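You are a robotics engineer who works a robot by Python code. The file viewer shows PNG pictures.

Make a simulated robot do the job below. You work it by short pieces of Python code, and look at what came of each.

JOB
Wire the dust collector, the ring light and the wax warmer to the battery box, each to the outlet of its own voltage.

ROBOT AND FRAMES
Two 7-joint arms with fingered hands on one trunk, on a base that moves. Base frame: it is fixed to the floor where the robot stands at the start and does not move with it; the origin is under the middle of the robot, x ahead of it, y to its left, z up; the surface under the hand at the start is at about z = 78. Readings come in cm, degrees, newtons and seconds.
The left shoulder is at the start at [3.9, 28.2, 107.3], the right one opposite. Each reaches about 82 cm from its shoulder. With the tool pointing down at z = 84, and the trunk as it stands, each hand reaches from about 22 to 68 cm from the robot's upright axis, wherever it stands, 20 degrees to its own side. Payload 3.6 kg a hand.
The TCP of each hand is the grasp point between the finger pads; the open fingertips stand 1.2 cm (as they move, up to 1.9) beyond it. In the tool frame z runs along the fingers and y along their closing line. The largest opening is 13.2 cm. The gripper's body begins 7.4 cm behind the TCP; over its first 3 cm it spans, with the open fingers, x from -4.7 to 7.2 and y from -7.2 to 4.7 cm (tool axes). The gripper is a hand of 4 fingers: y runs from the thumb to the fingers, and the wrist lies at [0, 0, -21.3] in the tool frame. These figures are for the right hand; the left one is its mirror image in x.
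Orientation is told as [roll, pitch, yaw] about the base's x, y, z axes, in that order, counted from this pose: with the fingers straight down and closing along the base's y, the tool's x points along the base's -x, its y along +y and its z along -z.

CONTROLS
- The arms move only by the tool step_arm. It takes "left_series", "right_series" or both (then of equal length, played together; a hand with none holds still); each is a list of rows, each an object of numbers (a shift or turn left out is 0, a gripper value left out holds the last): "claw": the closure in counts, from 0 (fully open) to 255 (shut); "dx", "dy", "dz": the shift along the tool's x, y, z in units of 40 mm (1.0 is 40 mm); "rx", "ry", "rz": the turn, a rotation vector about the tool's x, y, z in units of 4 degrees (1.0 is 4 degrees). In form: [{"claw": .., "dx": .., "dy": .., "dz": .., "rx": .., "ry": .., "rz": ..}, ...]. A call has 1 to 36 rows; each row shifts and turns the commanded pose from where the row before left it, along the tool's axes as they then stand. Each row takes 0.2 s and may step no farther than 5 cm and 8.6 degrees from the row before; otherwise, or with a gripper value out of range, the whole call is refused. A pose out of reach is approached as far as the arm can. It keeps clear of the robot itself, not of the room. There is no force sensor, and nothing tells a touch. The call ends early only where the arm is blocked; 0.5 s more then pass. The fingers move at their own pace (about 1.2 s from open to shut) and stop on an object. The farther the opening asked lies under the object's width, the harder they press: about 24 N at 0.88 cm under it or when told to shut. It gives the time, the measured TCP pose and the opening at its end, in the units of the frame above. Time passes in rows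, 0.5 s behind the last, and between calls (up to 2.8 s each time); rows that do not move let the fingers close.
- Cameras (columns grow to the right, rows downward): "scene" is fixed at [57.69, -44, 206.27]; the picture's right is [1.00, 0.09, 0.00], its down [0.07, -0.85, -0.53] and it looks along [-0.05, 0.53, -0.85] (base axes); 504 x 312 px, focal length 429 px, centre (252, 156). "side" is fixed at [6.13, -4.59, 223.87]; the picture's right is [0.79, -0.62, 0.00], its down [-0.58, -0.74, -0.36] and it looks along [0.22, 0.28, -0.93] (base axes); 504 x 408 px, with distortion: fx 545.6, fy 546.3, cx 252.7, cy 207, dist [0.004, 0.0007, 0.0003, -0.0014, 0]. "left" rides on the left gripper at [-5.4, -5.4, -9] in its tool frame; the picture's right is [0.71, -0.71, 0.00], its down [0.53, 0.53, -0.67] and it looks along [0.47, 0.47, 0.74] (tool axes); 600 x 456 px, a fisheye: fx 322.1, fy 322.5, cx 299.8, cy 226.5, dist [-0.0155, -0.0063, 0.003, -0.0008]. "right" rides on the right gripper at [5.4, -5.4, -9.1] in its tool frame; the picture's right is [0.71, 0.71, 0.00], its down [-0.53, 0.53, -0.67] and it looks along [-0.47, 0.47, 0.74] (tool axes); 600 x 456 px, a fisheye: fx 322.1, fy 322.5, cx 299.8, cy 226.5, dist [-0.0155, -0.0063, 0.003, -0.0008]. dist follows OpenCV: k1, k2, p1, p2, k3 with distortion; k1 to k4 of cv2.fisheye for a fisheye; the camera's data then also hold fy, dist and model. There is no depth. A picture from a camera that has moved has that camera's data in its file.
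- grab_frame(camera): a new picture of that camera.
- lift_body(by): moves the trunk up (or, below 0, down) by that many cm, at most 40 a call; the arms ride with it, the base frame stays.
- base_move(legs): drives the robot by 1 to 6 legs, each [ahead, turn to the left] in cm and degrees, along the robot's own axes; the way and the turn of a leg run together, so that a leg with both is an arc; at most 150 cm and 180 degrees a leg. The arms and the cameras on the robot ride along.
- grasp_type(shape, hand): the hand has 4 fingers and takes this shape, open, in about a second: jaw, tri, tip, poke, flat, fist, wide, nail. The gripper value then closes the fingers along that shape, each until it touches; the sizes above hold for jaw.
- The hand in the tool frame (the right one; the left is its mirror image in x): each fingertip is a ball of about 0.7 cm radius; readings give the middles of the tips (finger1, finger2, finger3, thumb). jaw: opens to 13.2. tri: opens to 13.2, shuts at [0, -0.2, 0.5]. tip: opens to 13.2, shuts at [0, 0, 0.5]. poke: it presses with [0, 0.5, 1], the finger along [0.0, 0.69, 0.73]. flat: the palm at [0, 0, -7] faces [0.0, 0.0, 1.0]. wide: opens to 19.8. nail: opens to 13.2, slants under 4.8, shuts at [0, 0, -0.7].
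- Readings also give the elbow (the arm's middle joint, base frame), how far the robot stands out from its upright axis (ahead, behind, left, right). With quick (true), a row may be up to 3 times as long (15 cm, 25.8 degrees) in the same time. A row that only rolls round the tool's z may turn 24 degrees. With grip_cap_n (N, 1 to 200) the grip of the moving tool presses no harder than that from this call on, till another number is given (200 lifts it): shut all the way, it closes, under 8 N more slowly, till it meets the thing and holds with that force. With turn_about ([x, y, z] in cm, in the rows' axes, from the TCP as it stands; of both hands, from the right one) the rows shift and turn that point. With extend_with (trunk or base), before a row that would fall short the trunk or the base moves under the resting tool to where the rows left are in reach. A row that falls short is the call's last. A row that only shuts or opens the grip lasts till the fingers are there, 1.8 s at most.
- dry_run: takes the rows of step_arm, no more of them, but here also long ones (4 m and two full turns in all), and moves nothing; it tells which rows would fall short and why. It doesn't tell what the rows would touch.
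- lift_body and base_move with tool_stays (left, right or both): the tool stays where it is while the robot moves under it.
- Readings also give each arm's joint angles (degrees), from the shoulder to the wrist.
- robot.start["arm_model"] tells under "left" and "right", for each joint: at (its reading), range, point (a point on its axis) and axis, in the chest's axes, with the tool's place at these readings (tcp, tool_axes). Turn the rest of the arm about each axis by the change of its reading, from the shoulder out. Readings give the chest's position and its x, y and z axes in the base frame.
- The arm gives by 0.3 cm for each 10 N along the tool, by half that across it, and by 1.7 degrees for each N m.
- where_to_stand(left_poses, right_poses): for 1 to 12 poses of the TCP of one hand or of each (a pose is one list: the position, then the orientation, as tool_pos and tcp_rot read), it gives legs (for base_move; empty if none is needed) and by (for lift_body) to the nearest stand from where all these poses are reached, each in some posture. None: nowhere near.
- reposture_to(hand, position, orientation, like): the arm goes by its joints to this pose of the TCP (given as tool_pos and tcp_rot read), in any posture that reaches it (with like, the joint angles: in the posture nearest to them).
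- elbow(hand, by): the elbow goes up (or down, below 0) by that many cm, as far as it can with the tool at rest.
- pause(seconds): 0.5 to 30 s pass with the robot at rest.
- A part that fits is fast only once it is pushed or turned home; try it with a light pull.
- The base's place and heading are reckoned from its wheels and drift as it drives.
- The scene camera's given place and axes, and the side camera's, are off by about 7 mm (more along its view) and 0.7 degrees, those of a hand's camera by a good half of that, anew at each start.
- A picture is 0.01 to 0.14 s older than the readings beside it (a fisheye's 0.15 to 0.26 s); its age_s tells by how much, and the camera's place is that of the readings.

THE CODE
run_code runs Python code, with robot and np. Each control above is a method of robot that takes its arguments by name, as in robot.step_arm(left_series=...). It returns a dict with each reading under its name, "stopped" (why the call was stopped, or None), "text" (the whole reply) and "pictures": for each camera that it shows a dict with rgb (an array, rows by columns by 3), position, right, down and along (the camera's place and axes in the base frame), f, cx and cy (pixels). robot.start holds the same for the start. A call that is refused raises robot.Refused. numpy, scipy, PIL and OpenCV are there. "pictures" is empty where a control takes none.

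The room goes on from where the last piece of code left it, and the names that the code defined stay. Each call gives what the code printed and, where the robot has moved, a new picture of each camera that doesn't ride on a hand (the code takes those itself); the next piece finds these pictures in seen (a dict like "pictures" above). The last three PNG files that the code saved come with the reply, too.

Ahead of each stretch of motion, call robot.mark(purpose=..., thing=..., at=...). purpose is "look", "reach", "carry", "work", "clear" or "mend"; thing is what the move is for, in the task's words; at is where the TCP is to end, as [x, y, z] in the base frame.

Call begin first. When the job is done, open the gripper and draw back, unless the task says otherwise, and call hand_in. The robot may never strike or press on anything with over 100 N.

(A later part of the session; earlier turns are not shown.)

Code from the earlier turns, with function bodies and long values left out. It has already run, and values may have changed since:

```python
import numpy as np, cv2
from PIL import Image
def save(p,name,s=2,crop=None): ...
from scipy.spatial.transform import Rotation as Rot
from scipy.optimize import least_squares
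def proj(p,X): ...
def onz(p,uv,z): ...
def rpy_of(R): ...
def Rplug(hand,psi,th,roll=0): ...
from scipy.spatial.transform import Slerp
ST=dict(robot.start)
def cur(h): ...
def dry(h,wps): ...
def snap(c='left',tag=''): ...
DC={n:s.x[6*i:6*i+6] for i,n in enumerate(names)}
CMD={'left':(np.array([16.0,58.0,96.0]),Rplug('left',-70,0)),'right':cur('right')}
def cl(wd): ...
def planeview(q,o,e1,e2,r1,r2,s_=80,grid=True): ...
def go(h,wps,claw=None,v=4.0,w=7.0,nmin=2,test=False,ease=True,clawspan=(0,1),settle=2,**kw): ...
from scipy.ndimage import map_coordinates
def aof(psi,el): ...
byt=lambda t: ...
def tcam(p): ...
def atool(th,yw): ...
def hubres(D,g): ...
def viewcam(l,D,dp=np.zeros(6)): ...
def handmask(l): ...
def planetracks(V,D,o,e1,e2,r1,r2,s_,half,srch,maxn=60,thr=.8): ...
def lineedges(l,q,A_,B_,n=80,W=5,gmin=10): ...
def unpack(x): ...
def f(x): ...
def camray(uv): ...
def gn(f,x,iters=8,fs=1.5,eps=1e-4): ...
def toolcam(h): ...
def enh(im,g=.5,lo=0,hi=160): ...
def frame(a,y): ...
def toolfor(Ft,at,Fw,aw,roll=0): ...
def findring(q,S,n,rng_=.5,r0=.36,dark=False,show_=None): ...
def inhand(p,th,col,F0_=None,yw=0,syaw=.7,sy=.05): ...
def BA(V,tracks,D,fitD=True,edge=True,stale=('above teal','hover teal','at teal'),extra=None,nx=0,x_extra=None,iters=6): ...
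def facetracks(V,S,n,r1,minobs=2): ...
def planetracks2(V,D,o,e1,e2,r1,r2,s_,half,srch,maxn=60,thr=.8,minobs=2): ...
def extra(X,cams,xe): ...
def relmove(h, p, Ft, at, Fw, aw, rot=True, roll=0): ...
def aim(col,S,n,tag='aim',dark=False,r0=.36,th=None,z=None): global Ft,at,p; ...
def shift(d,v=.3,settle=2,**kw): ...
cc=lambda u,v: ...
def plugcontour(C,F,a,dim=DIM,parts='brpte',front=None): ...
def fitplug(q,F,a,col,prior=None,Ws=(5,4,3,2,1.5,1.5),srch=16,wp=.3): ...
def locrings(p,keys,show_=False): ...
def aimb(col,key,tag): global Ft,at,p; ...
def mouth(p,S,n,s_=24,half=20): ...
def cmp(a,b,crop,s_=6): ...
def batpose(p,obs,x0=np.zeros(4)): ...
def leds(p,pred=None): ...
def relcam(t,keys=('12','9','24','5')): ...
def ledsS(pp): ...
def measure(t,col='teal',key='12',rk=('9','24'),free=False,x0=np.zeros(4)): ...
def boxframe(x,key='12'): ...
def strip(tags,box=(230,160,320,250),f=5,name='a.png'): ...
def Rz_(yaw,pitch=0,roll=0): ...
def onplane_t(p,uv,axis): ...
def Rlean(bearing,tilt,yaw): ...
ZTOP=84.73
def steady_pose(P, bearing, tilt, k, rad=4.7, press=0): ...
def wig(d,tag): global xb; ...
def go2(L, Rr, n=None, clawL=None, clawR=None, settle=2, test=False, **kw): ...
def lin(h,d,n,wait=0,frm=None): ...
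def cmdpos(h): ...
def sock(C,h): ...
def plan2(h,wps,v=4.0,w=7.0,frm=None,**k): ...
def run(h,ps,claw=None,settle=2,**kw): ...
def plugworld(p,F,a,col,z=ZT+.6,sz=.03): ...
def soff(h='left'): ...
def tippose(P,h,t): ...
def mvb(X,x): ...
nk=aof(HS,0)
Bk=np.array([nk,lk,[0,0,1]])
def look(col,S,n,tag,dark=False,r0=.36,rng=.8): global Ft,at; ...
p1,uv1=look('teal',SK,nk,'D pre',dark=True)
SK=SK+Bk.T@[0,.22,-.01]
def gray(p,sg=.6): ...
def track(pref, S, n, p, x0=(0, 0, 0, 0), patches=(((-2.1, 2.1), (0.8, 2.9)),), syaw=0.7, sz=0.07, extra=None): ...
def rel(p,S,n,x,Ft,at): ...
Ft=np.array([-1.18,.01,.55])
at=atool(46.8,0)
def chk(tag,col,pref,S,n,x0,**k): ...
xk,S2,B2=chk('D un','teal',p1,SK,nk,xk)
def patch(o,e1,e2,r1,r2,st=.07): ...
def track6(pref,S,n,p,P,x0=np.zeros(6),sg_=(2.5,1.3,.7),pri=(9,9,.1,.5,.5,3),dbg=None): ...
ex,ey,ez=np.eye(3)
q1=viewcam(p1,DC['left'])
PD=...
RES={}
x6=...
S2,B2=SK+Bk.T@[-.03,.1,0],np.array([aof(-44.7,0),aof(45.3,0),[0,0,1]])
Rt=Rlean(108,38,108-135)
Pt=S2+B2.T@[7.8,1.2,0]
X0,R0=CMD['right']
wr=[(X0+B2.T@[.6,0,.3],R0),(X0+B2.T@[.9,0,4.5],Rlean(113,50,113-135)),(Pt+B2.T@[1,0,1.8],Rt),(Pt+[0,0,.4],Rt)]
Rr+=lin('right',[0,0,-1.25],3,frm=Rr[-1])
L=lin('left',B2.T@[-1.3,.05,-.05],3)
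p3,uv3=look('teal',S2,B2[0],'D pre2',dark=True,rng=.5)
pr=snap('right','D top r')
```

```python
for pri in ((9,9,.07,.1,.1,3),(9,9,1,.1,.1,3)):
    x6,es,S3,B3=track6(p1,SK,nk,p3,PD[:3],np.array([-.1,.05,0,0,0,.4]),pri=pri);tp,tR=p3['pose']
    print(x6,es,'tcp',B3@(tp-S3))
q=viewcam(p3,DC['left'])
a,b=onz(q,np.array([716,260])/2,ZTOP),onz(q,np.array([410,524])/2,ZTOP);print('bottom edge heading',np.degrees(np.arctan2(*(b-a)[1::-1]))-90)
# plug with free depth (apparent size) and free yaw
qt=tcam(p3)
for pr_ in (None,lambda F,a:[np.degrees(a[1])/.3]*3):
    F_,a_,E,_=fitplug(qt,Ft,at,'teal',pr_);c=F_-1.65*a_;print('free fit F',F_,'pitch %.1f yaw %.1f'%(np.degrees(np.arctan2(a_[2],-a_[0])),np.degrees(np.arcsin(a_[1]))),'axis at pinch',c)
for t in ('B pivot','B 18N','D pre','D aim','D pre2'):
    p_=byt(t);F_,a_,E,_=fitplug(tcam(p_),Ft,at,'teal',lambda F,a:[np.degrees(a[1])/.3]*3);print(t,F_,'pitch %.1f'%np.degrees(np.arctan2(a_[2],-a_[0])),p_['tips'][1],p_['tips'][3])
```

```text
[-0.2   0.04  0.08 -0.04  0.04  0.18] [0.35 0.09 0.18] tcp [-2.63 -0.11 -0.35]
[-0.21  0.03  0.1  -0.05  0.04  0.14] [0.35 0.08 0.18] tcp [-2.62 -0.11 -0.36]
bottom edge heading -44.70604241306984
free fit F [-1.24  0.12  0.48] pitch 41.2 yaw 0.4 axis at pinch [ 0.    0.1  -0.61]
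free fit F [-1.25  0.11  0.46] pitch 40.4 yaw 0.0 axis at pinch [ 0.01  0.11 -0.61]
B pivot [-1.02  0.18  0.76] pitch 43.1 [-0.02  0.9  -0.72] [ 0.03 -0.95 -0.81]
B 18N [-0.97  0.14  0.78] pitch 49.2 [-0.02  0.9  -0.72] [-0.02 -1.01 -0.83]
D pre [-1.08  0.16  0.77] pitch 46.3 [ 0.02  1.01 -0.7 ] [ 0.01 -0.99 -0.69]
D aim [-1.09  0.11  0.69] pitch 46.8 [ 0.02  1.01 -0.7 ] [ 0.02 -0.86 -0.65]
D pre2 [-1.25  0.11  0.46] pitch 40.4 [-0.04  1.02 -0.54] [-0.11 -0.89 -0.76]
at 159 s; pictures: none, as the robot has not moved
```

```python
Ft=np.array([-1.32,.02,.31]);at=atool(40.6,0)
S3=S3+B3.T@[.015,.015,-.04];nk=aof(-44.8,0);B3=np.array([nk,aof(45.2,0),[0,0,1]])
Xc,Rc=relmove('left',p3,Ft,at,S3-1.12*nk,aof(-44.8,-.3));print(B3@(Xc-CMD['left'][0]),rpy_of(Rc))
robot.mark(purpose='work',thing='teal plug B into the dust collector',at=list(map(float,Xc+1.12*nk)))
go('left',[(Xc,Rc)],v=.25,w=2.5,settle=3)
def chk6(tag,P,pref,S,n,x0,col='teal',pri=(9,9,.1,.1,.1,3),y0=.015,inside=False,p=None):
    global Ft,at
    p=p or snap('left',tag);x6,es,S_,B_=track6(pref,S,n,p,P,x0,pri=pri);tp,tR=p['pose'];qt=tcam(p)
    F_,a_,E,_=fitplug(qt,Ft,at,col,lambda F,a:[((F-1.6*a)[1]-y0)/.02,np.degrees(a[1])/.4]*3,wp=0 if inside else .3)
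    F=B_@(tp+tR@F_-S_);a=B_@tR@a_;m=F-a*F[0]/a[0]
    print(tag,'box',x6[[0,1,2,5]],es,'| F',F,'axis at face',m[1:],'yaw,el',np.degrees(a[1:]),'| tcp',B_@(tp-S_),'cmd',B_@(CMD['left'][0]-S_),'| Ft',F_,'pitch %.1f'%np.degrees(np.arctan2(a_[2],-a_[0])))
    Ft,at=F_,a_;return x6,S_,B_
x6,S4,B4=chk6('D aim2',PD[:3],p1,SK,Bk[0],x6)
strip(['D aim','D pre2','D aim2'],(245,160,305,220),f=10)
```

```text
[ 0.3   0.09 -0.3 ] [  0.38 -40.47 -45.2 ]
stopped: None | t 160.7 left [18.89, 40.48, 87.67] [0.2, -40.2, -44.9] w 0.53 q [86.1, 83.9, -130.5, 117.4, -7.0, 10.2, 161.6] elbow [-7.12, 55.82, 127.13] chest [-3.13, -2.0, 119.84]
["left joints allow a turn about the tool's z of: [360.0, -50.0]"]
  lag [ 0.02 -0.05  0.3 ] [0.1  0.29 0.18] tips [[-8.18, -0.04, 0.1], [-0.04, 1.02, -0.54], [7.48, -0.07, 0.34], [-0.11, -0.89, -0.76]]
D aim2 box [-0.2  -0.07  0.06  0.28] [0.4  0.13 0.25] | F [-1.19  0.17 -0.03] axis at face [ 0.17 -0.02] yaw,el [0.14 0.51] | tcp [-2.41  0.15 -0.66] cmd [-2.39  0.22 -0.91] | Ft [-1.33  0.02  0.31] pitch 39.8
at 161 s; pictures: scene, side, a.png
```

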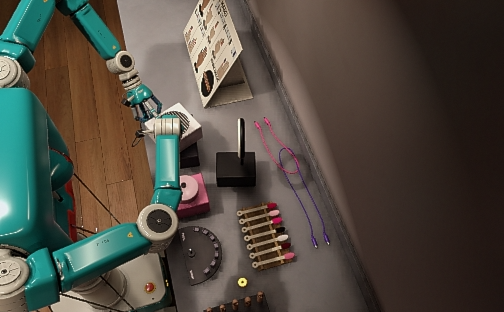

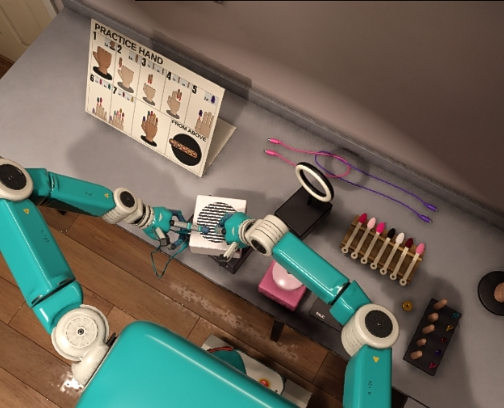

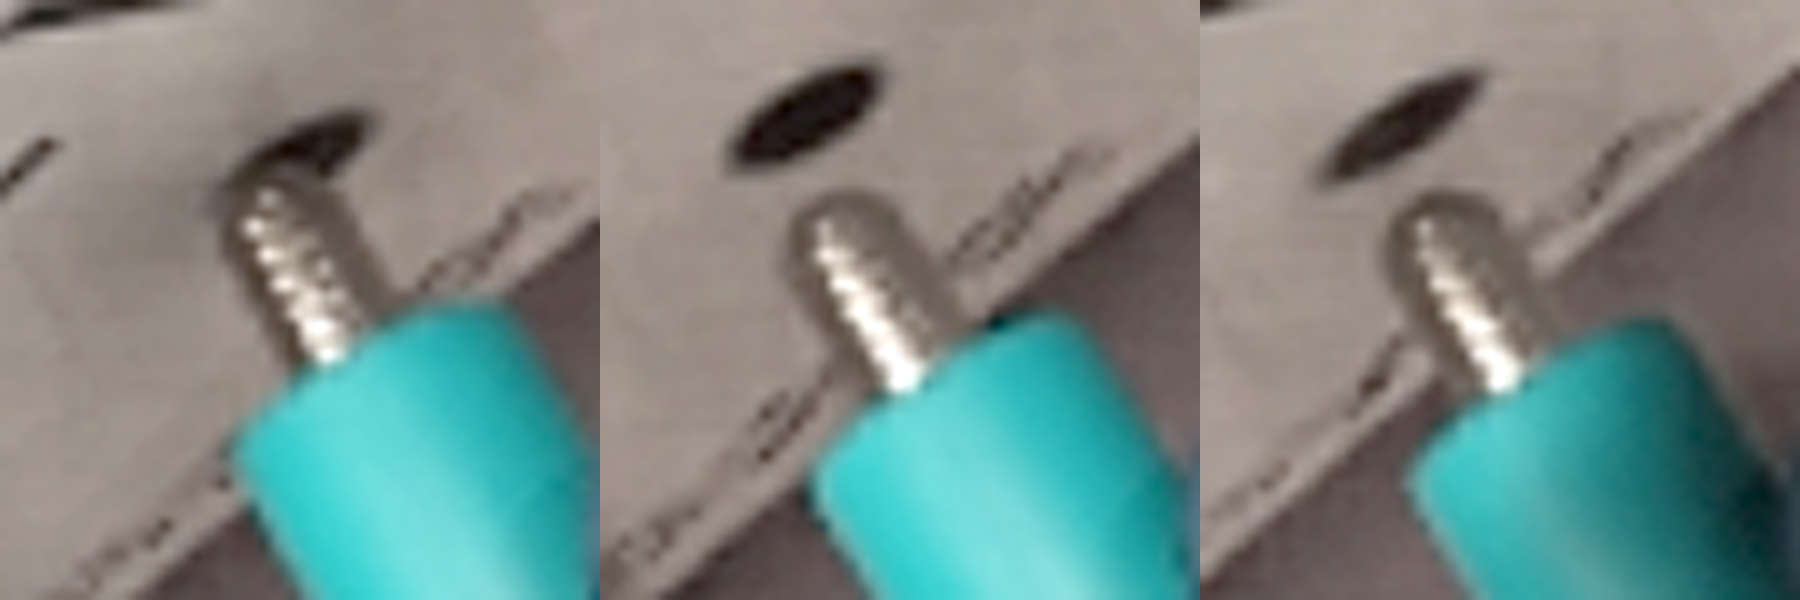

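```python
def holec(p,S,B,dark=True):
    q=viewcam(p,DC['left']);s_=60;im=planeview(q,S,-B[1],-B[2],(-.6,.6),(-.6,.6),s_,grid=False).astype(float).mean(2)
    bg=np.percentile(im,70);w=np.clip((bg-im)/(bg-np.percentile(im,8))-.35,0,.4);yy,xx=np.mgrid[:im.shape[0],:im.shape[1]]
    w*=(np.hypot(xx-36,yy-36)<31);cx,cy=(w*xx).sum()/w.sum(),(w*yy).sum()/w.sum();return np.array([0,-(cx/s_-.6),-(cy/s_-.6)])
print('D pre',holec(p1,SK,Bk))
for t in ('D pre2','D aim2'):
    x_,es,S_,B_=track6(p1,SK,Bk[0],byt(t),PD[:3],x6,pri=(9,9,.1,.1,.1,3));print(t,holec(byt(t),S_,B_))
```

```text
D pre [ 0.    0.01 -0.02]
D pre2 [ 0.    0.   -0.01]
D aim2 [ 0.    0.01 -0.02]
at 161 s; pictures: none, as the robot has not moved
```

```python
X0,R0=CMD['left'];X1=X0+B4.T@[0,-.15,0]
run('left',[(X1,R0),(X1+B4[0]*.15,R0),(X1+B4[0]*.35,R0),(X1+B4[0]*.6,R0)],settle=3)
x6,S4,B4=chk6('D in3',PD[:3],p1,SK,Bk[0],x6,inside=True)
strip(['D aim2','D in1','D in3'],(245,160,305,220),f=10)
```

```text
stopped: None | t 162.2 left [19.12, 39.91, 87.52] [0.3, -40.2, -44.8] w 0.59 q [86.2, 83.3, -130.5, 118.2, -6.7, 9.0, 161.7] elbow [-7.25, 56.01, 126.98] chest [-3.13, -1.97, 119.84]
["left joints allow a turn about the tool's z of: [360.0, -60.0]"]
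  lag [-0.07 -0.09  0.15] [0.15 0.23 0.35] tips [[-8.35, 0.05, 0.16], [-0.03, 0.99, -0.71], [7.48, -0.07, 0.34], [-0.03, -0.91, -0.71]]
D in3 box [ 0.02 -0.08  0.08  0.26] [0.44 0.13 0.24] | F [-0.95 -0.06  0.08] axis at face [-0.06  0.13] yaw,el [0.25 3.05] | tcp [-2.03 -0.08 -0.74] cmd [-2.02  0.08 -0.93] | Ft [-1.35  0.02  0.08] pitch 37.3
at 162 s; pictures: scene, side, a.png
```

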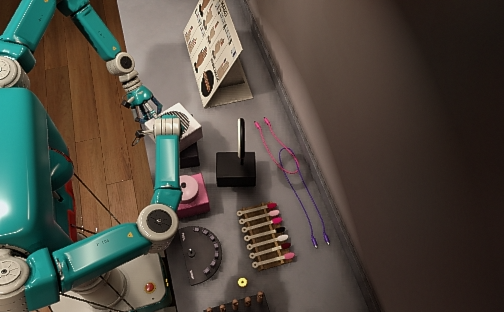

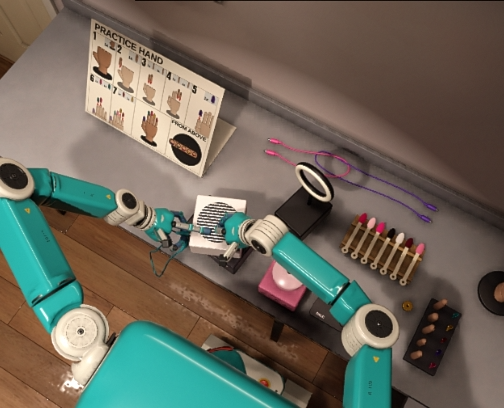

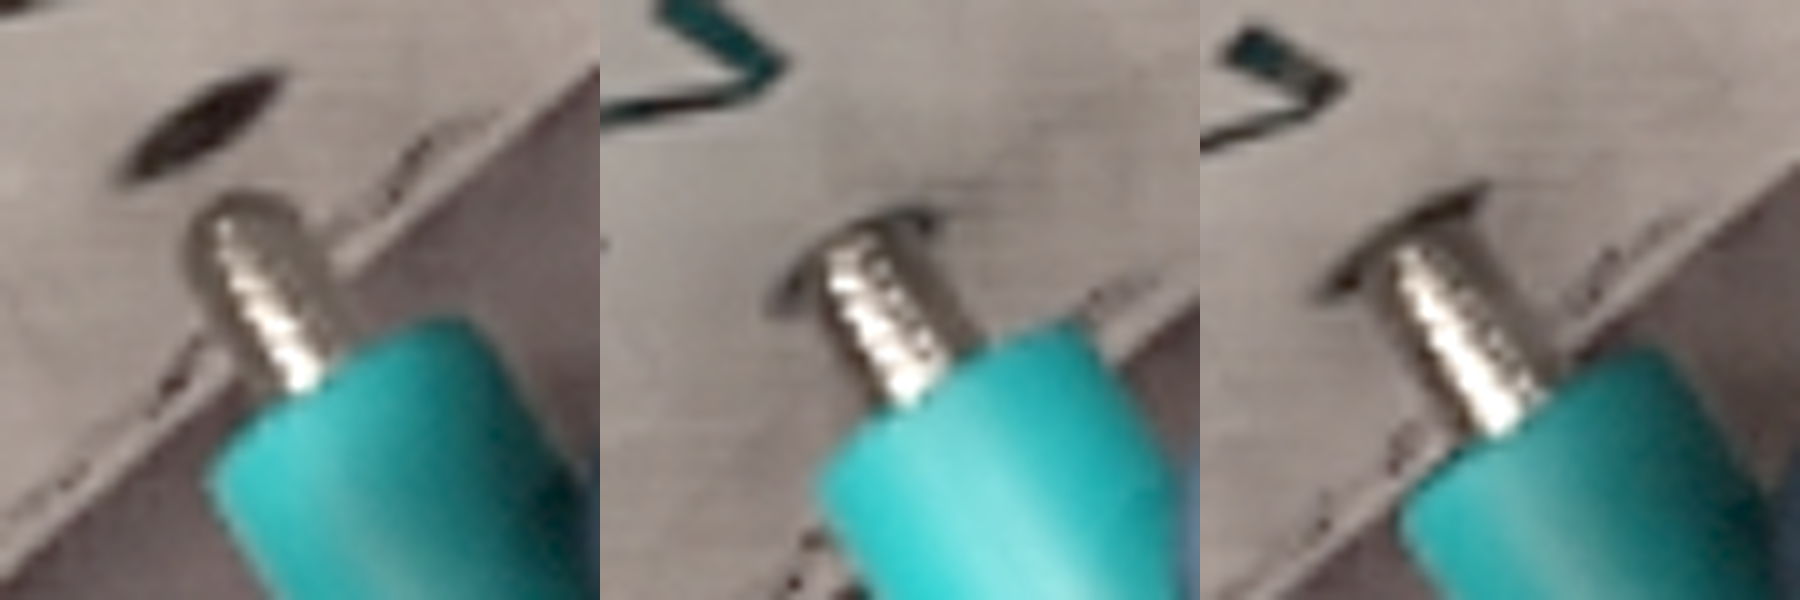

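```python
X0,R0=CMD['left'];Cn=X0+B4.T@[.05,.08,.08]
angs=np.radians([0,50,100,150,200,250,300,350,400,450]);rs=[.15,.2,.2,.2,.18,.16,.14,.12,.1,.08]
ps=[(Cn+B4.T@[.012*i,r*np.cos(a),r*np.sin(a)],R0) for i,(a,r) in enumerate(zip(angs,rs))]+[(Cn+B4[0]*.12,R0)]
run('left',ps,settle=3)
x6,S4,B4=chk6('D wig',PD[:3],p1,SK,Bk[0],x6,inside=True);print(cur('right')[0],ST['right_fingertips'])
strip(['D in1','D in3','D wig'],(245,160,305,220),f=10)
```

```text
stopped: None | t 165.1 left [19.27, 39.93, 87.65] [0.3, -40.2, -44.8] w 0.58 q [86.9, 83.1, -130.9, 118.2, -6.4, 9.0, 161.9] elbow [-6.91, 55.55, 127.16] chest [-3.19, -1.92, 119.88]
["left joints allow a turn about the tool's z of: [360.0, -60.0]"]
  lag [-0.1 -0.   0.2] [0.15 0.23 0.35] tips [[-8.35, 0.05, 0.16], [-0.03, 0.99, -0.71], [7.48, -0.07, 0.34], [-0.03, -0.91, -0.71]]
D wig box [-0.17  0.03  0.04  0.4 ] [0.65 0.15 0.28] | F [-0.7  -0.07  0.18] axis at face [-0.07  0.17] yaw,el [ 0.17 -0.42] | tcp [-1.76 -0.09 -0.55] cmd [-1.66  0.05 -0.81] | Ft [-1.28  0.02  0.13] pitch 40.8
[27.13 34.04 93.41] [[0.54, 0.0, 0.6], [-0.03, 0.49, 0.52], [-0.5, -0.02, 0.36], [-0.04, -0.47, 0.34]]
at 165 s; pictures: scene, side, a.png
```

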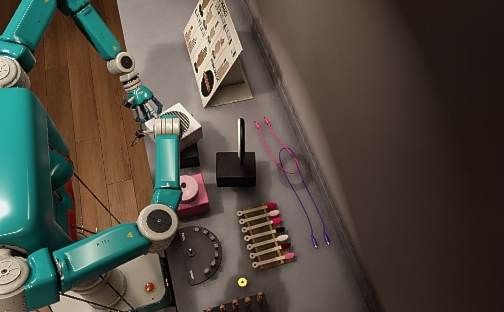

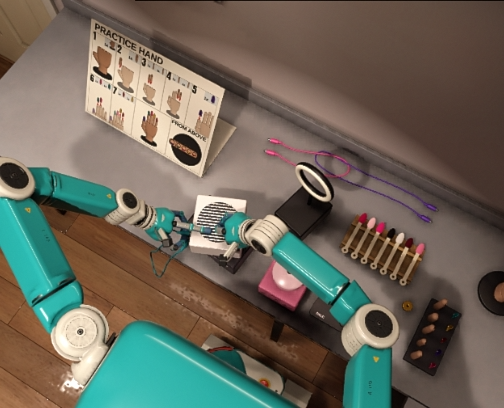

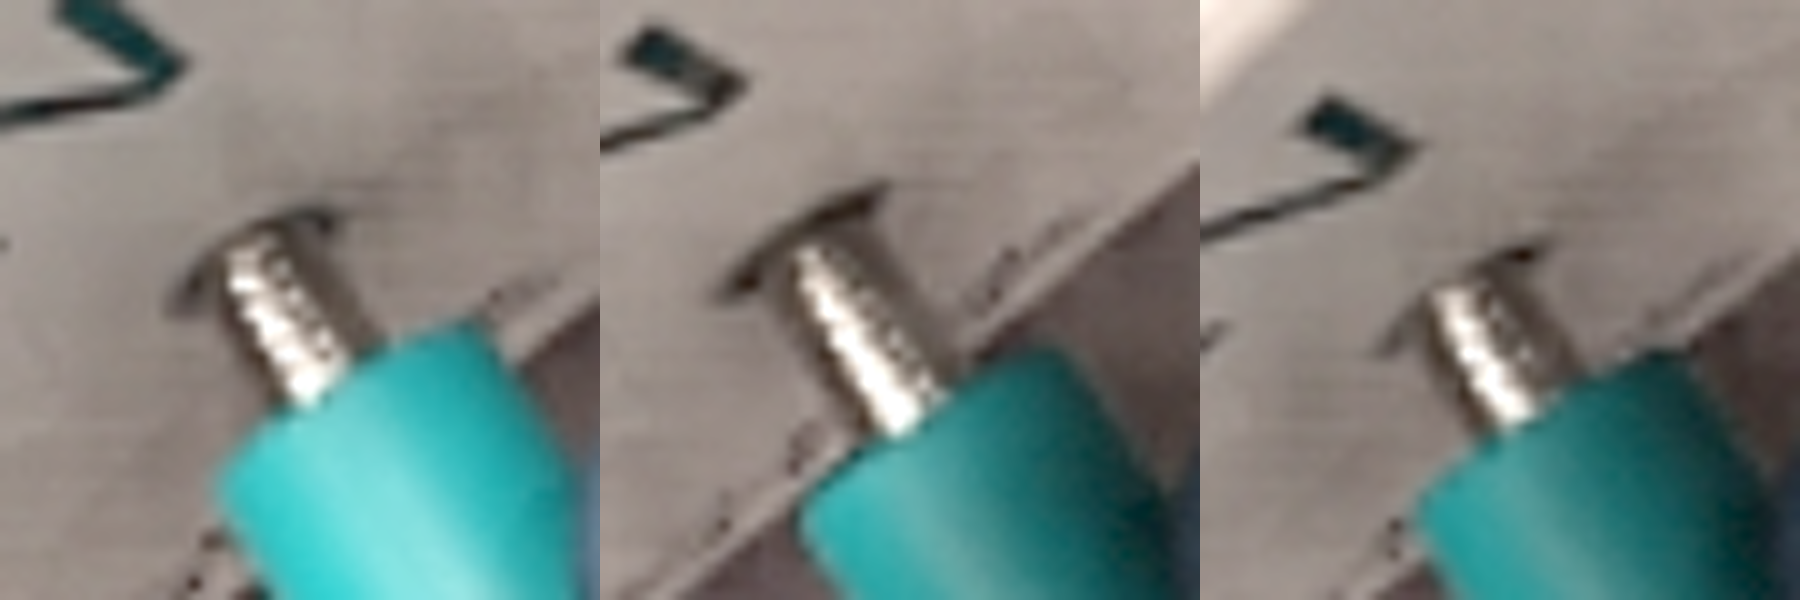

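```python
def wigpush(d,n=10,r0=.16,r1=.06,B=None,up=0,lat=0,settle=3,R1=None):
    X0,R0=CMD['left'];ps=[]
    for i in range(n):
        f=(i+1)/n;r=r0+(r1-r0)*f;a=np.radians(70*i);r*=(i<n-1)
        R=R0 if R1 is None else Slerp([0,1],Rot.from_matrix([R0,R1]))(f).as_matrix()
        ps.append((X0+B.T@[d*f,lat*f+r*np.cos(a),up*f+r*np.sin(a)],R))
    return ps
run('left',wigpush(.9,B=B4,up=.03),settle=3)
x6,S4,B4=chk6('D wig2',PD[:3],p1,SK,Bk[0],x6,inside=True);print(cur('right')[0],ST['right_fingertips'])
strip(['D wig','D wig2'],(220,150,360,290))
```

```text
stopped: None | t 167.8 left [19.67, 39.69, 87.62] [0.1, -40.2, -44.4] w 0.68 q [87.3, 81.4, -131.8, 117.8, 0.8, 8.1, 155.7] elbow [-5.92, 56.11, 127.58] chest [-3.34, -1.87, 120.18]
["left joints allow a turn about the tool's z of: [360.0, -60.0]"]
  lag [-0.34  0.39  0.15] [0.04 0.34 0.62] tips [[-8.35, 0.05, 0.16], [-0.03, 0.9, -0.83], [7.48, -0.07, 0.34], [0.04, -0.84, -0.82]]
D wig2 box [-0.    0.26  0.09  0.36] [0.72 0.21 0.33] | F [-0.5  -0.16  0.21] axis at face [-0.15  0.22] yaw,el [0.53 0.84] | tcp [-1.39 -0.18 -0.69] cmd [-0.92 -0.18 -0.84] | Ft [-1.26  0.02 -0.11] pitch 39.6
[27.17 34.11 93.27] [[0.57, -0.06, 0.59], [-0.03, 0.49, 0.52], [-0.5, -0.02, 0.36], [-0.04, -0.47, 0.34]]
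at 168 s; pictures: scene, side, a.png
```

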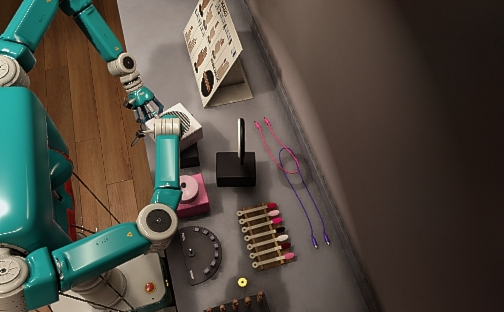

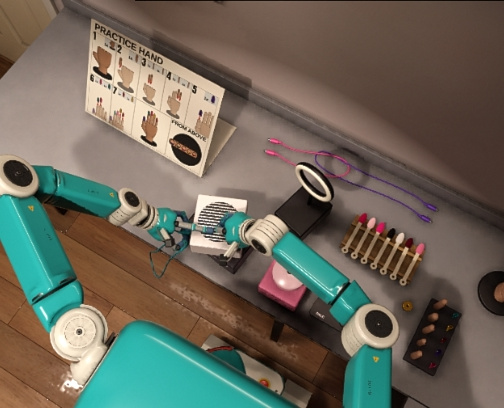

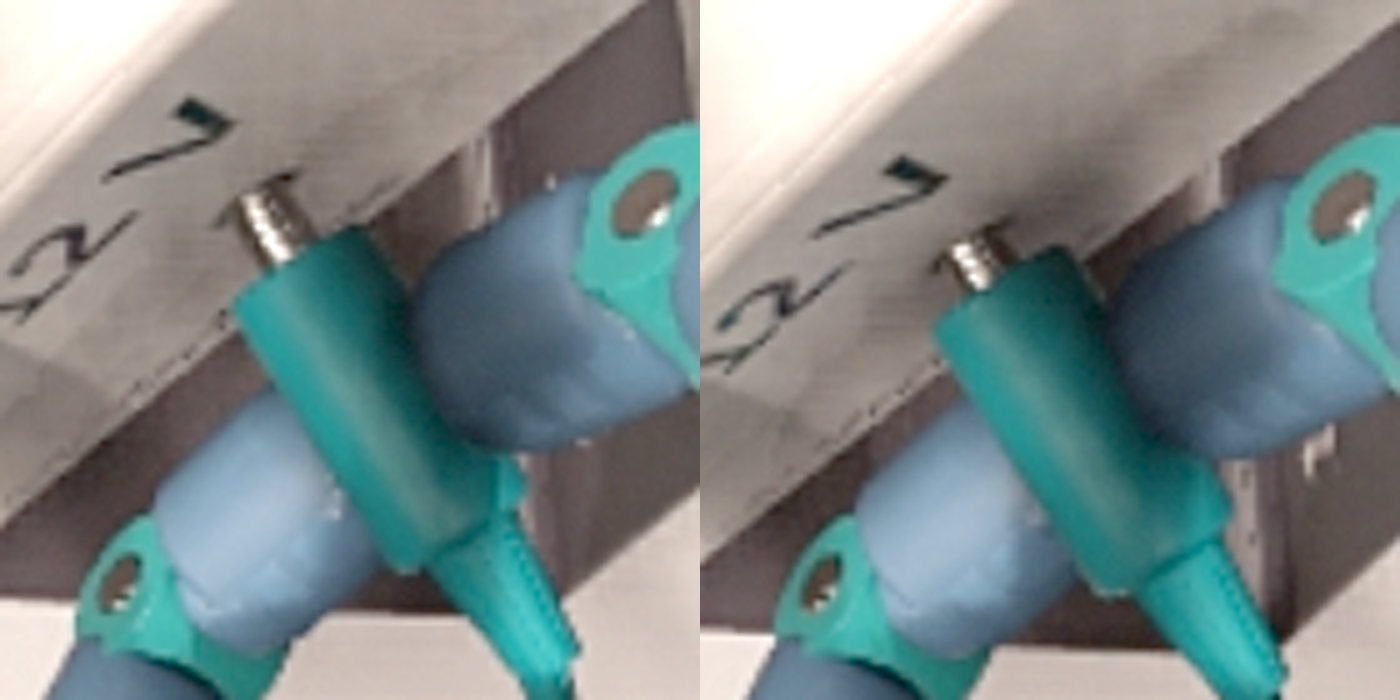

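```python
L=lin('left',B4.T@[0,.17,.02],2);sv=CMD['left'];CMD['left']=L[-1];L+=wigpush(.65,n=6,r0=.07,r1=.05,B=B4,up=.05,lat=.03);CMD['left']=sv
Rr=lin('right',[0,0,-.45],2)
go2(L,Rr,settle=3)
x6,S4,B4=chk6('D push',PD[:3],p1,SK,Bk[0],x6,inside=True);print(cur('right')[0],ST['right_fingertips'])
strip(['D wig2','D push'],(220,150,360,290))
```

```text
stopped: None | t 170.2 left [20.03, 39.27, 87.73] [0.1, -40.1, -44.6] w 0.75 q [87.7, 80.4, -131.8, 117.6, 1.3, 7.7, 156.1] elbow [-5.51, 55.75, 127.22] chest [-3.3, -2.0, 120.18]
["left joints allow a turn about the tool's z of: [360.0, -60.0]", "right joints allow a turn about the tool's z of: [140.0, -210.0]"]
  lag [-0.58  0.29  0.19] [0.11 0.41 0.42] tips [[-8.35, 0.05, 0.16], [-0.06, 0.84, -0.95], [7.48, -0.07, 0.34], [0.04, -0.84, -0.82]]
stopped: None | t 170.2 right [27.36, 34.05, 93.34] [29.6, 26.0, -20.5] w 0.0 q [74.6, 1.5, -69.8, 68.0, 74.4, -50.7, 36.3] elbow [33.81, -7.56, 111.11] chest [-3.3, -2.0, 120.18]
["left joints allow a turn about the tool's z of: [360.0, -60.0]", "right joints allow a turn about the tool's z of: [140.0, -210.0]"]
  lag [0.32 0.   1.51] [ 0.64 -0.03 -0.56] tips [[0.57, -0.06, 0.59], [-0.03, 0.49, 0.52], [-0.5, -0.02, 0.36], [-0.04, -0.47, 0.34]]
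D push box [0.03 0.35 0.09 0.83] [1.37 0.38 0.3 ] | F [-0.19 -0.25  0.31] axis at face [-0.25  0.3 ] yaw,el [-0.08 -3.14] | tcp [-0.98 -0.26 -0.52] cmd [-0.3  -0.07 -0.76] | Ft [-1.14  0.02 -0.13] pitch 43.4
[27.36 34.05 93.34] [[0.57, -0.06, 0.59], [-0.03, 0.49, 0.52], [-0.5, -0.02, 0.36], [-0.04, -0.47, 0.34]]
at 170 s; pictures: scene, side, a.png
```

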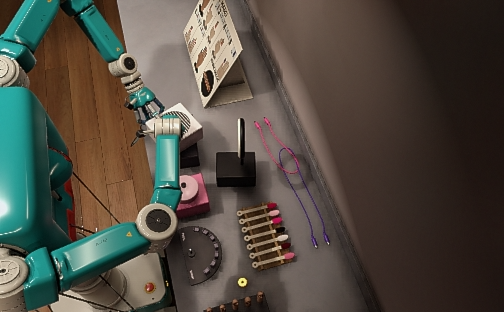

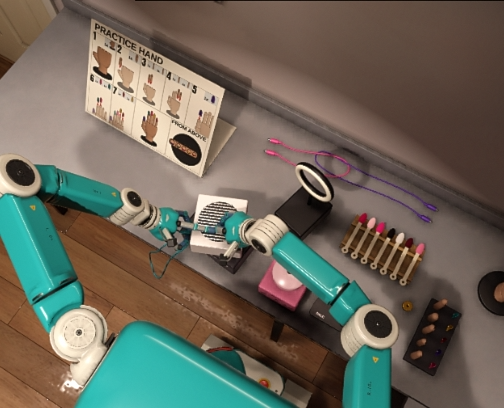

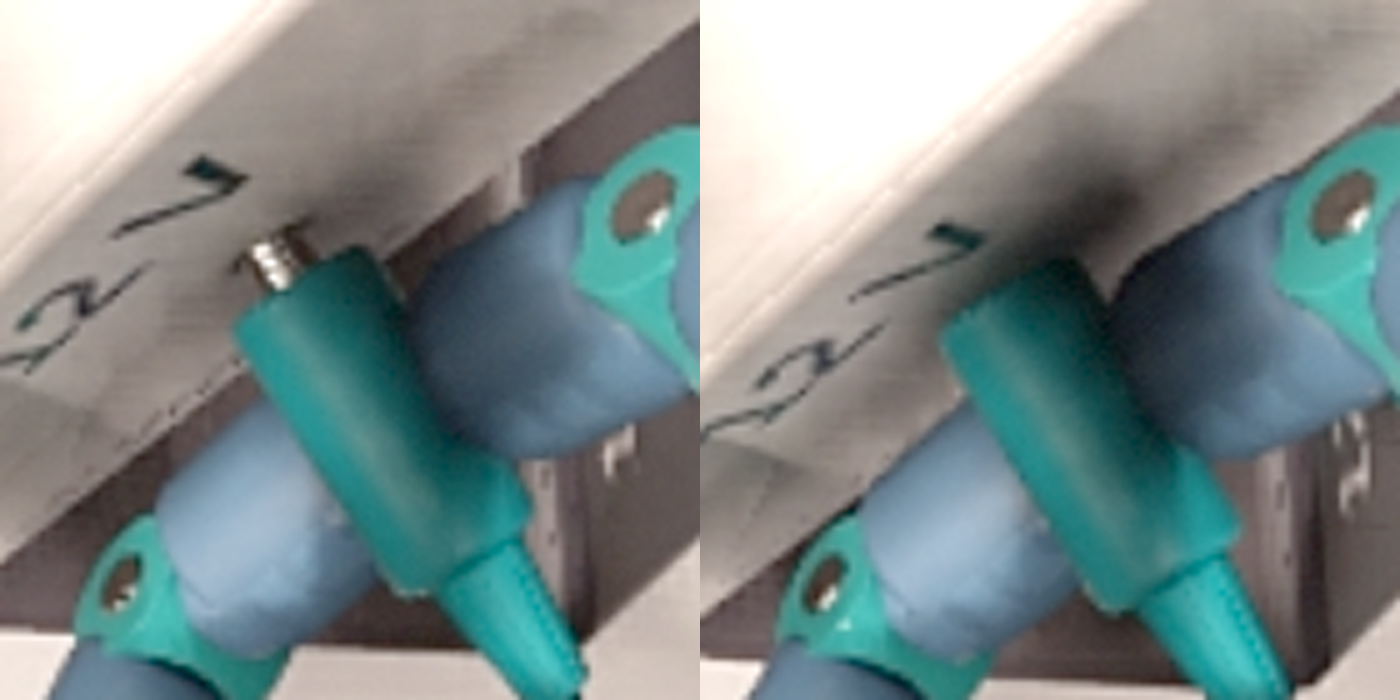

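```python
robot.mark(purpose='work',thing='teal plug B in the dust collector (light pull)',at=list(map(float,cur('left')[0]-B4[0]*.4)))
L=lin('left',B4.T@[-1.2,-.1,-.02],5);Rr=lin('right',[0,0,.6],4)
go2(L,Rr,settle=2)
x6,S4,B4=chk6('D pull',PD[:3],p1,SK,Bk[0],x6,inside=True)
strip(['D push','D pull'],(220,150,360,290))
```

```text
stopped: None | t 171.8 left [19.83, 39.7, 87.78] [0.1, -40.1, -45.0] w 0.55 q [87.8, 81.1, -132.1, 117.6, 1.0, 8.4, 155.5] elbow [-5.69, 55.88, 127.44] chest [-3.21, -1.97, 120.1]
["left joints allow a turn about the tool's z of: [360.0, -60.0]", "right joints allow a turn about the tool's z of: [140.0, -210.0]"]
  lag [ 0.15 -0.05  0.26] [0.12 0.41 0.02] tips [[-8.35, 0.05, 0.16], [-0.01, 0.99, -0.89], [7.48, -0.07, 0.34], [-0.01, -0.89, -0.68]]
stopped: None | t 171.8 right [27.12, 34.13, 93.28] [29.4, 26.2, -20.6] w 0.0 q [74.7, 1.3, -69.8, 68.2, 74.3, -50.9, 36.6] elbow [34.03, -6.82, 111.36] chest [-3.21, -1.97, 120.1]
["left joints allow a turn about the tool's z of: [360.0, -60.0]", "right joints allow a turn about the tool's z of: [140.0, -210.0]"]
  lag [0.08 0.08 0.85] [ 0.54  0.22 -0.57] tips [[0.57, -0.06, 0.59], [-0.03, 0.49, 0.52], [-0.5, -0.02, 0.36], [-0.04, -0.47, 0.34]]
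D pull box [-0.14  0.28 -0.04  0.  ] [1.13 0.25 0.3 ] | F [-0.1  -0.09  0.17] axis at face [-0.09  0.16] yaw,el [ 0.32 -5.63] | tcp [-1.16 -0.11 -0.43] cmd [-1.34 -0.11 -0.65] | Ft [-1.2   0.02  0.22] pitch 45.8
at 172 s; pictures: scene, side, a.png
```

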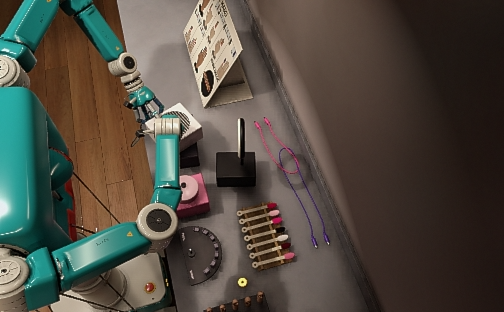

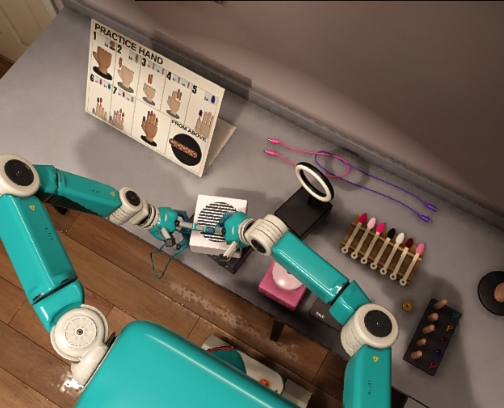

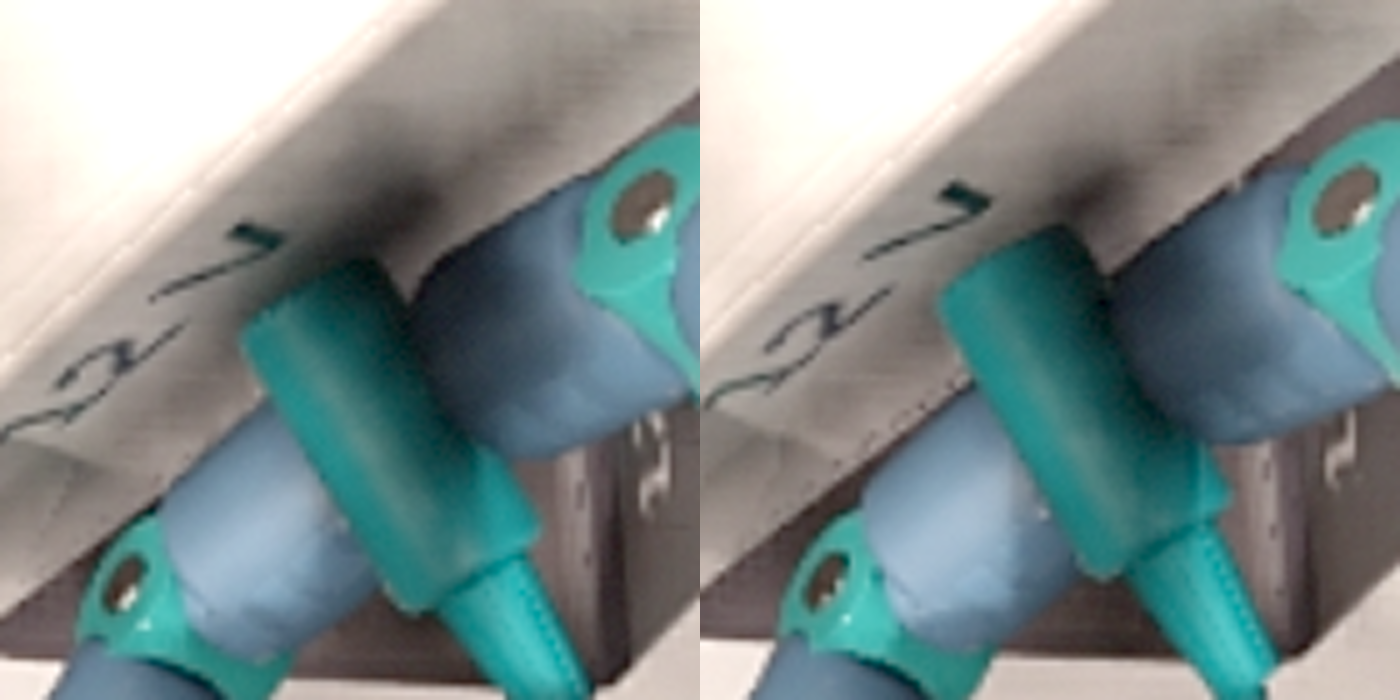

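```python
robot.mark(purpose='clear',thing='teal plug B in the dust collector',at=list(map(float,cur('left')[0]+[-3,3,6])))
X0,R0=CMD['left']
go('left',[(X0+B4.T@[.12,0,-.1],R0)],claw=cl(3.2),nmin=1,clawspan=(0,.01),settle=2)
pl=snap('left','B released');save(pl,'b.png',2);strip(['D pull','B released'],(220,150,360,290))
q=viewcam(pl,DC['left']);x6,es,S4,B4=track6(p1,SK,Bk[0],pl,PD[1:3]+[patch([0,0,0],ey,ez,(-2.1,2.1),(1.2,2.9))],x6,pri=(9,9,.1,.1,.1,3));print(x6,es)
F_,a_,E,_=fitplug(q,S4,B4[0],'teal',lambda F,a:list((B4@(F-S4))[1:]/.02),wp=0);print(B4@(F_-S4),np.degrees(B4@a_)[1:])
```

```text
stopped: None | t 173.7 left [19.86, 39.55, 87.72] [0.1, -40.5, -44.8] w 3.24 q [87.2, 81.4, -131.5, 117.5, 1.1, 8.6, 155.1] elbow [-5.98, 55.94, 127.01] chest [-3.24, -1.93, 120.1]
["left joints allow a turn about the tool's z of: [360.0, -60.0]"]
  lag [ 0.09 -0.12  0.3 ] [-0.17  0.13  0.22] tips [[-9.72, 0.0, -1.02], [0.01, 2.34, -0.7], [9.65, 0.07, -0.94], [0.05, -2.31, -0.75]]
[-0.04  0.19  0.14 -0.07  0.14 -0.09] [0.17 0.29 0.72]
[-0.05  0.02  0.01] [ 1.79 -7.46]
at 174 s; pictures: scene, side, b.png, a.png
```

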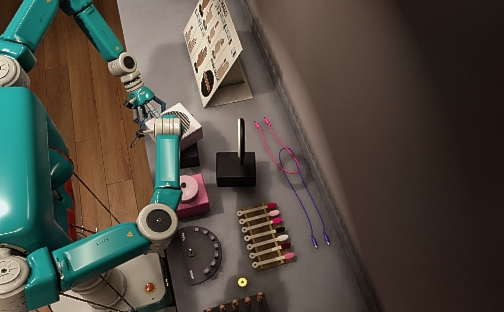

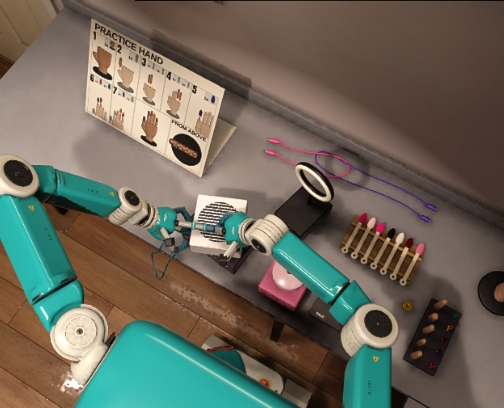

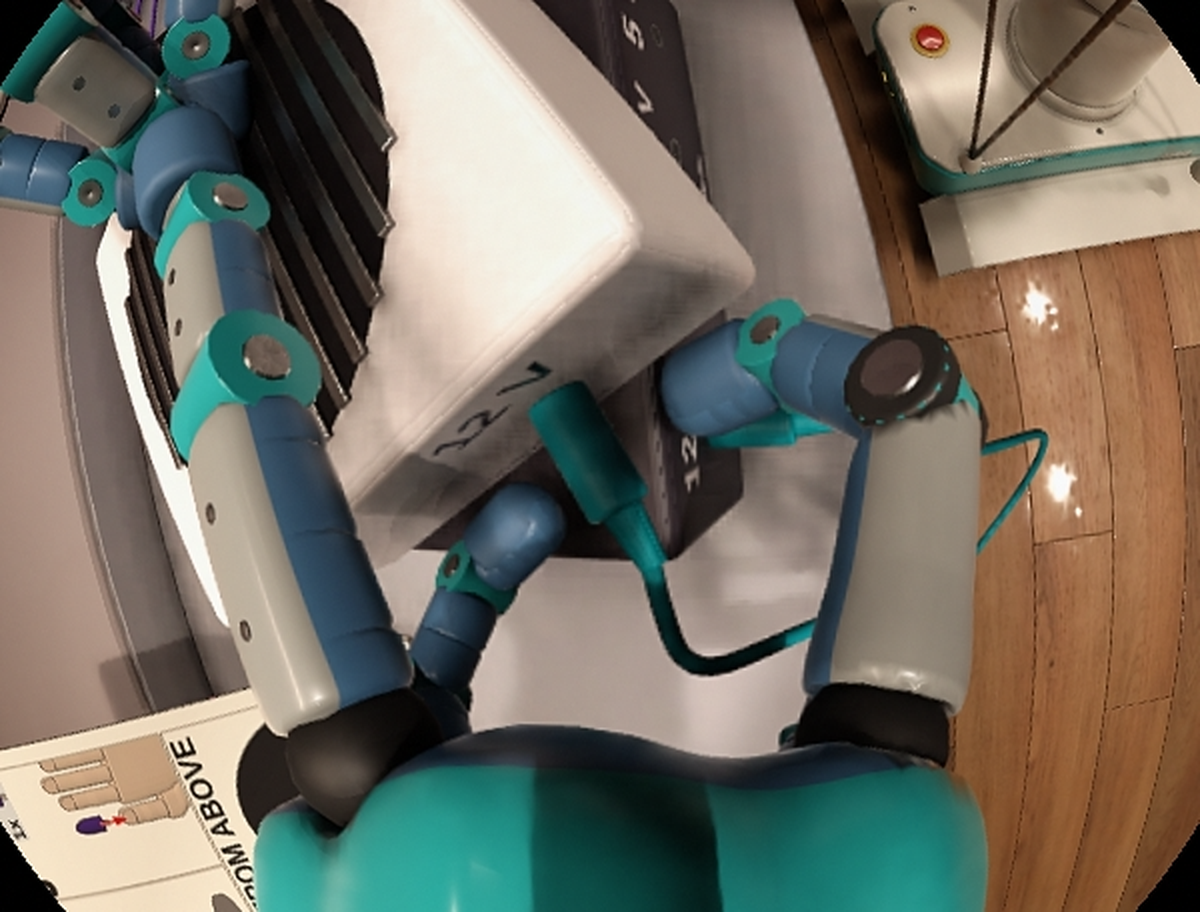

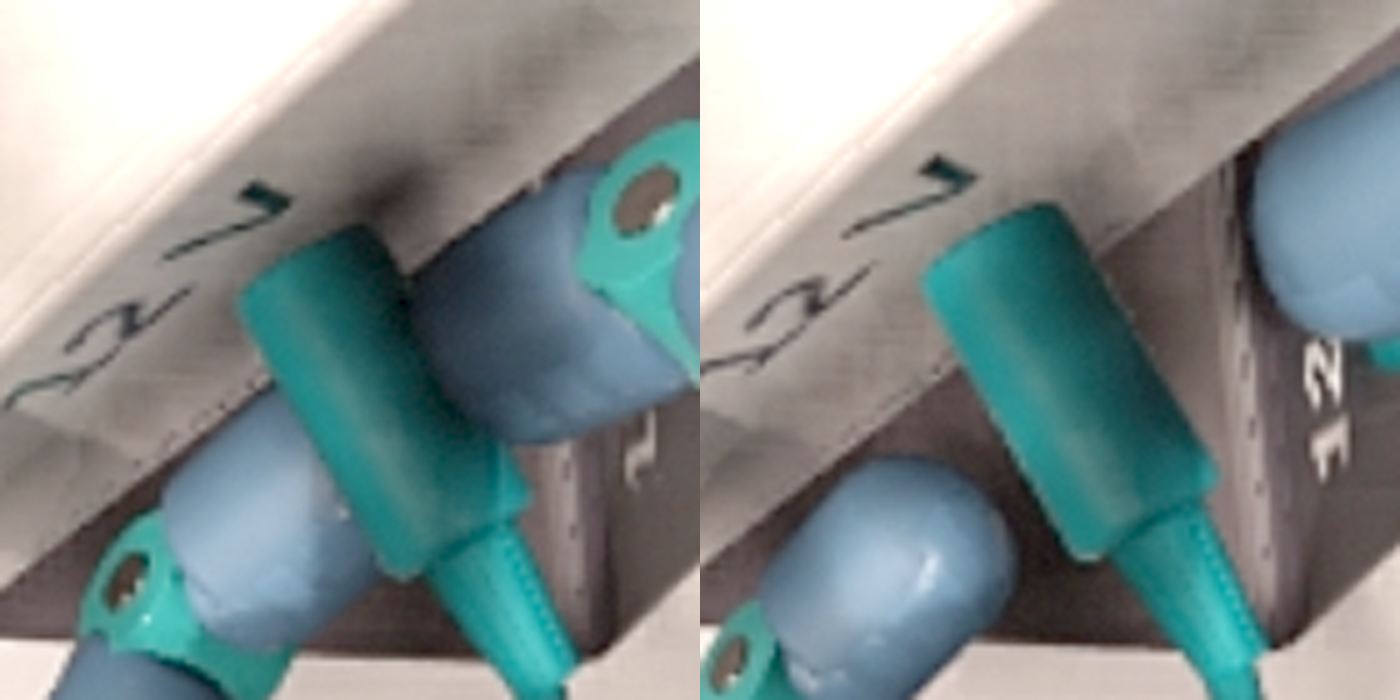

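```python
def pose6(X,R): return [float(v) for v in X]+[float(v) for v in rpy_of(R)]
def wts(L=None,Rr=None):
    k={}
    if L: k['left_poses']=[pose6(*p_) for p_ in L]
    if Rr: k['right_poses']=[pose6(*p_) for p_ in Rr]
    try: r=robot.where_to_stand(**k);return r['text']
    except Exception as e: return str(e)
print('pink near',wts([([54.3,47.8,77.9],Rplug('left',-62,0))]))
print('pink near +',wts([([54.3,47.8,77.9],Rplug('left',118,0))]))
print('purple L',wts([([75.5,5.3,77.9],Rplug('left',-72,0))]))
print('purple R',wts(None,[([75.5,5.3,77.9],Rplug('left',-72,0))]))
print('purple R',wts(None,[([75.5,5.3,77.9],Rplug('left',108,0))]))
print(dry('left',[(np.array([15,45,100]),Rplug('left',-45,30)),(np.array([40,45,100]),Rplug('left',-62,0)),(np.array([54.3,47.8,77.9]),Rplug('left',-62,0))]))
p_=byt('B pivot');q=viewcam(p_,DC['left']);print('leg foot',onz(q,np.array([1120,205])/2,0))
p_=byt('B released');q=viewcam(p_,DC['left'])
for z in (0,10,20,25): print(z,[onz(q,np.array(u)/2,z)[:2] for u in ((935,275),(922,198),(880,10),(1199,220))])
ps=snap('scene','s2');pd=snap('side','d2');save(ps,'a.png',3);save(pd,'b.png',3)
print(ST['stands out'])
```

```text
pink near legs: [[0.0, 45.0], [10.61, 0.0], [0.0, -75.0]]
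by: -10.0
pink near + legs: [[0.0, 45.0], [10.61, 0.0], [0.0, -75.0]]
by: -10.0
purple L legs: [[0.0, -45.0], [10.61, 0.0], [0.0, -15.0]]
by: -20.0
purple R legs: [[0.0, -45.0], [10.61, 0.0], [0.0, 75.0]]
by: -30.0
purple R legs: [[0.0, -45.0], [10.61, 0.0], [0.0, 75.0]]
by: -30.0
left hand would fall short: row 1, 2, 3 (row 1: joint 3, 7 at its end (1 is at the shoulder); short by 9.6 cm and 8.0 degrees; no clear posture reaches the last pose from here; it does with the base 10.0 cm ahead and 0.0 to the left and the trunk moved by -30.0; with extend_with the robot looks for a place from which the rows are in reach)
left fingertips at the last pose, as now bent (base frame): [[58.8, 39.2, 78.7], [56.3, 48.8, 78.4], [49.7, 56.2, 78.8], [52.2, 46.7, 78.4]]
leg foot [29.48 13.26  0.  ]
0 [array([11.8 , 26.53]), array([15.06, 15.27]), array([ 23.2 , -16.26]), array([-31.75,   7.35])]
10 [array([12.09, 27.55]), array([15.02, 17.43]), array([ 22.34, -10.91]), array([-27.05,  10.31])]
20 [array([12.38, 28.57]), array([14.98, 19.59]), array([21.47, -5.55]), array([-22.35,  13.27])]
25 [array([12.52, 29.08]), array([14.96, 20.67]), array([21.04, -2.87]), array([-19.99,  14.76])]
[46.3, 26.0, 62.2, 35.4]
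at 174 s; pictures: scene, side, a.png, b.png
```

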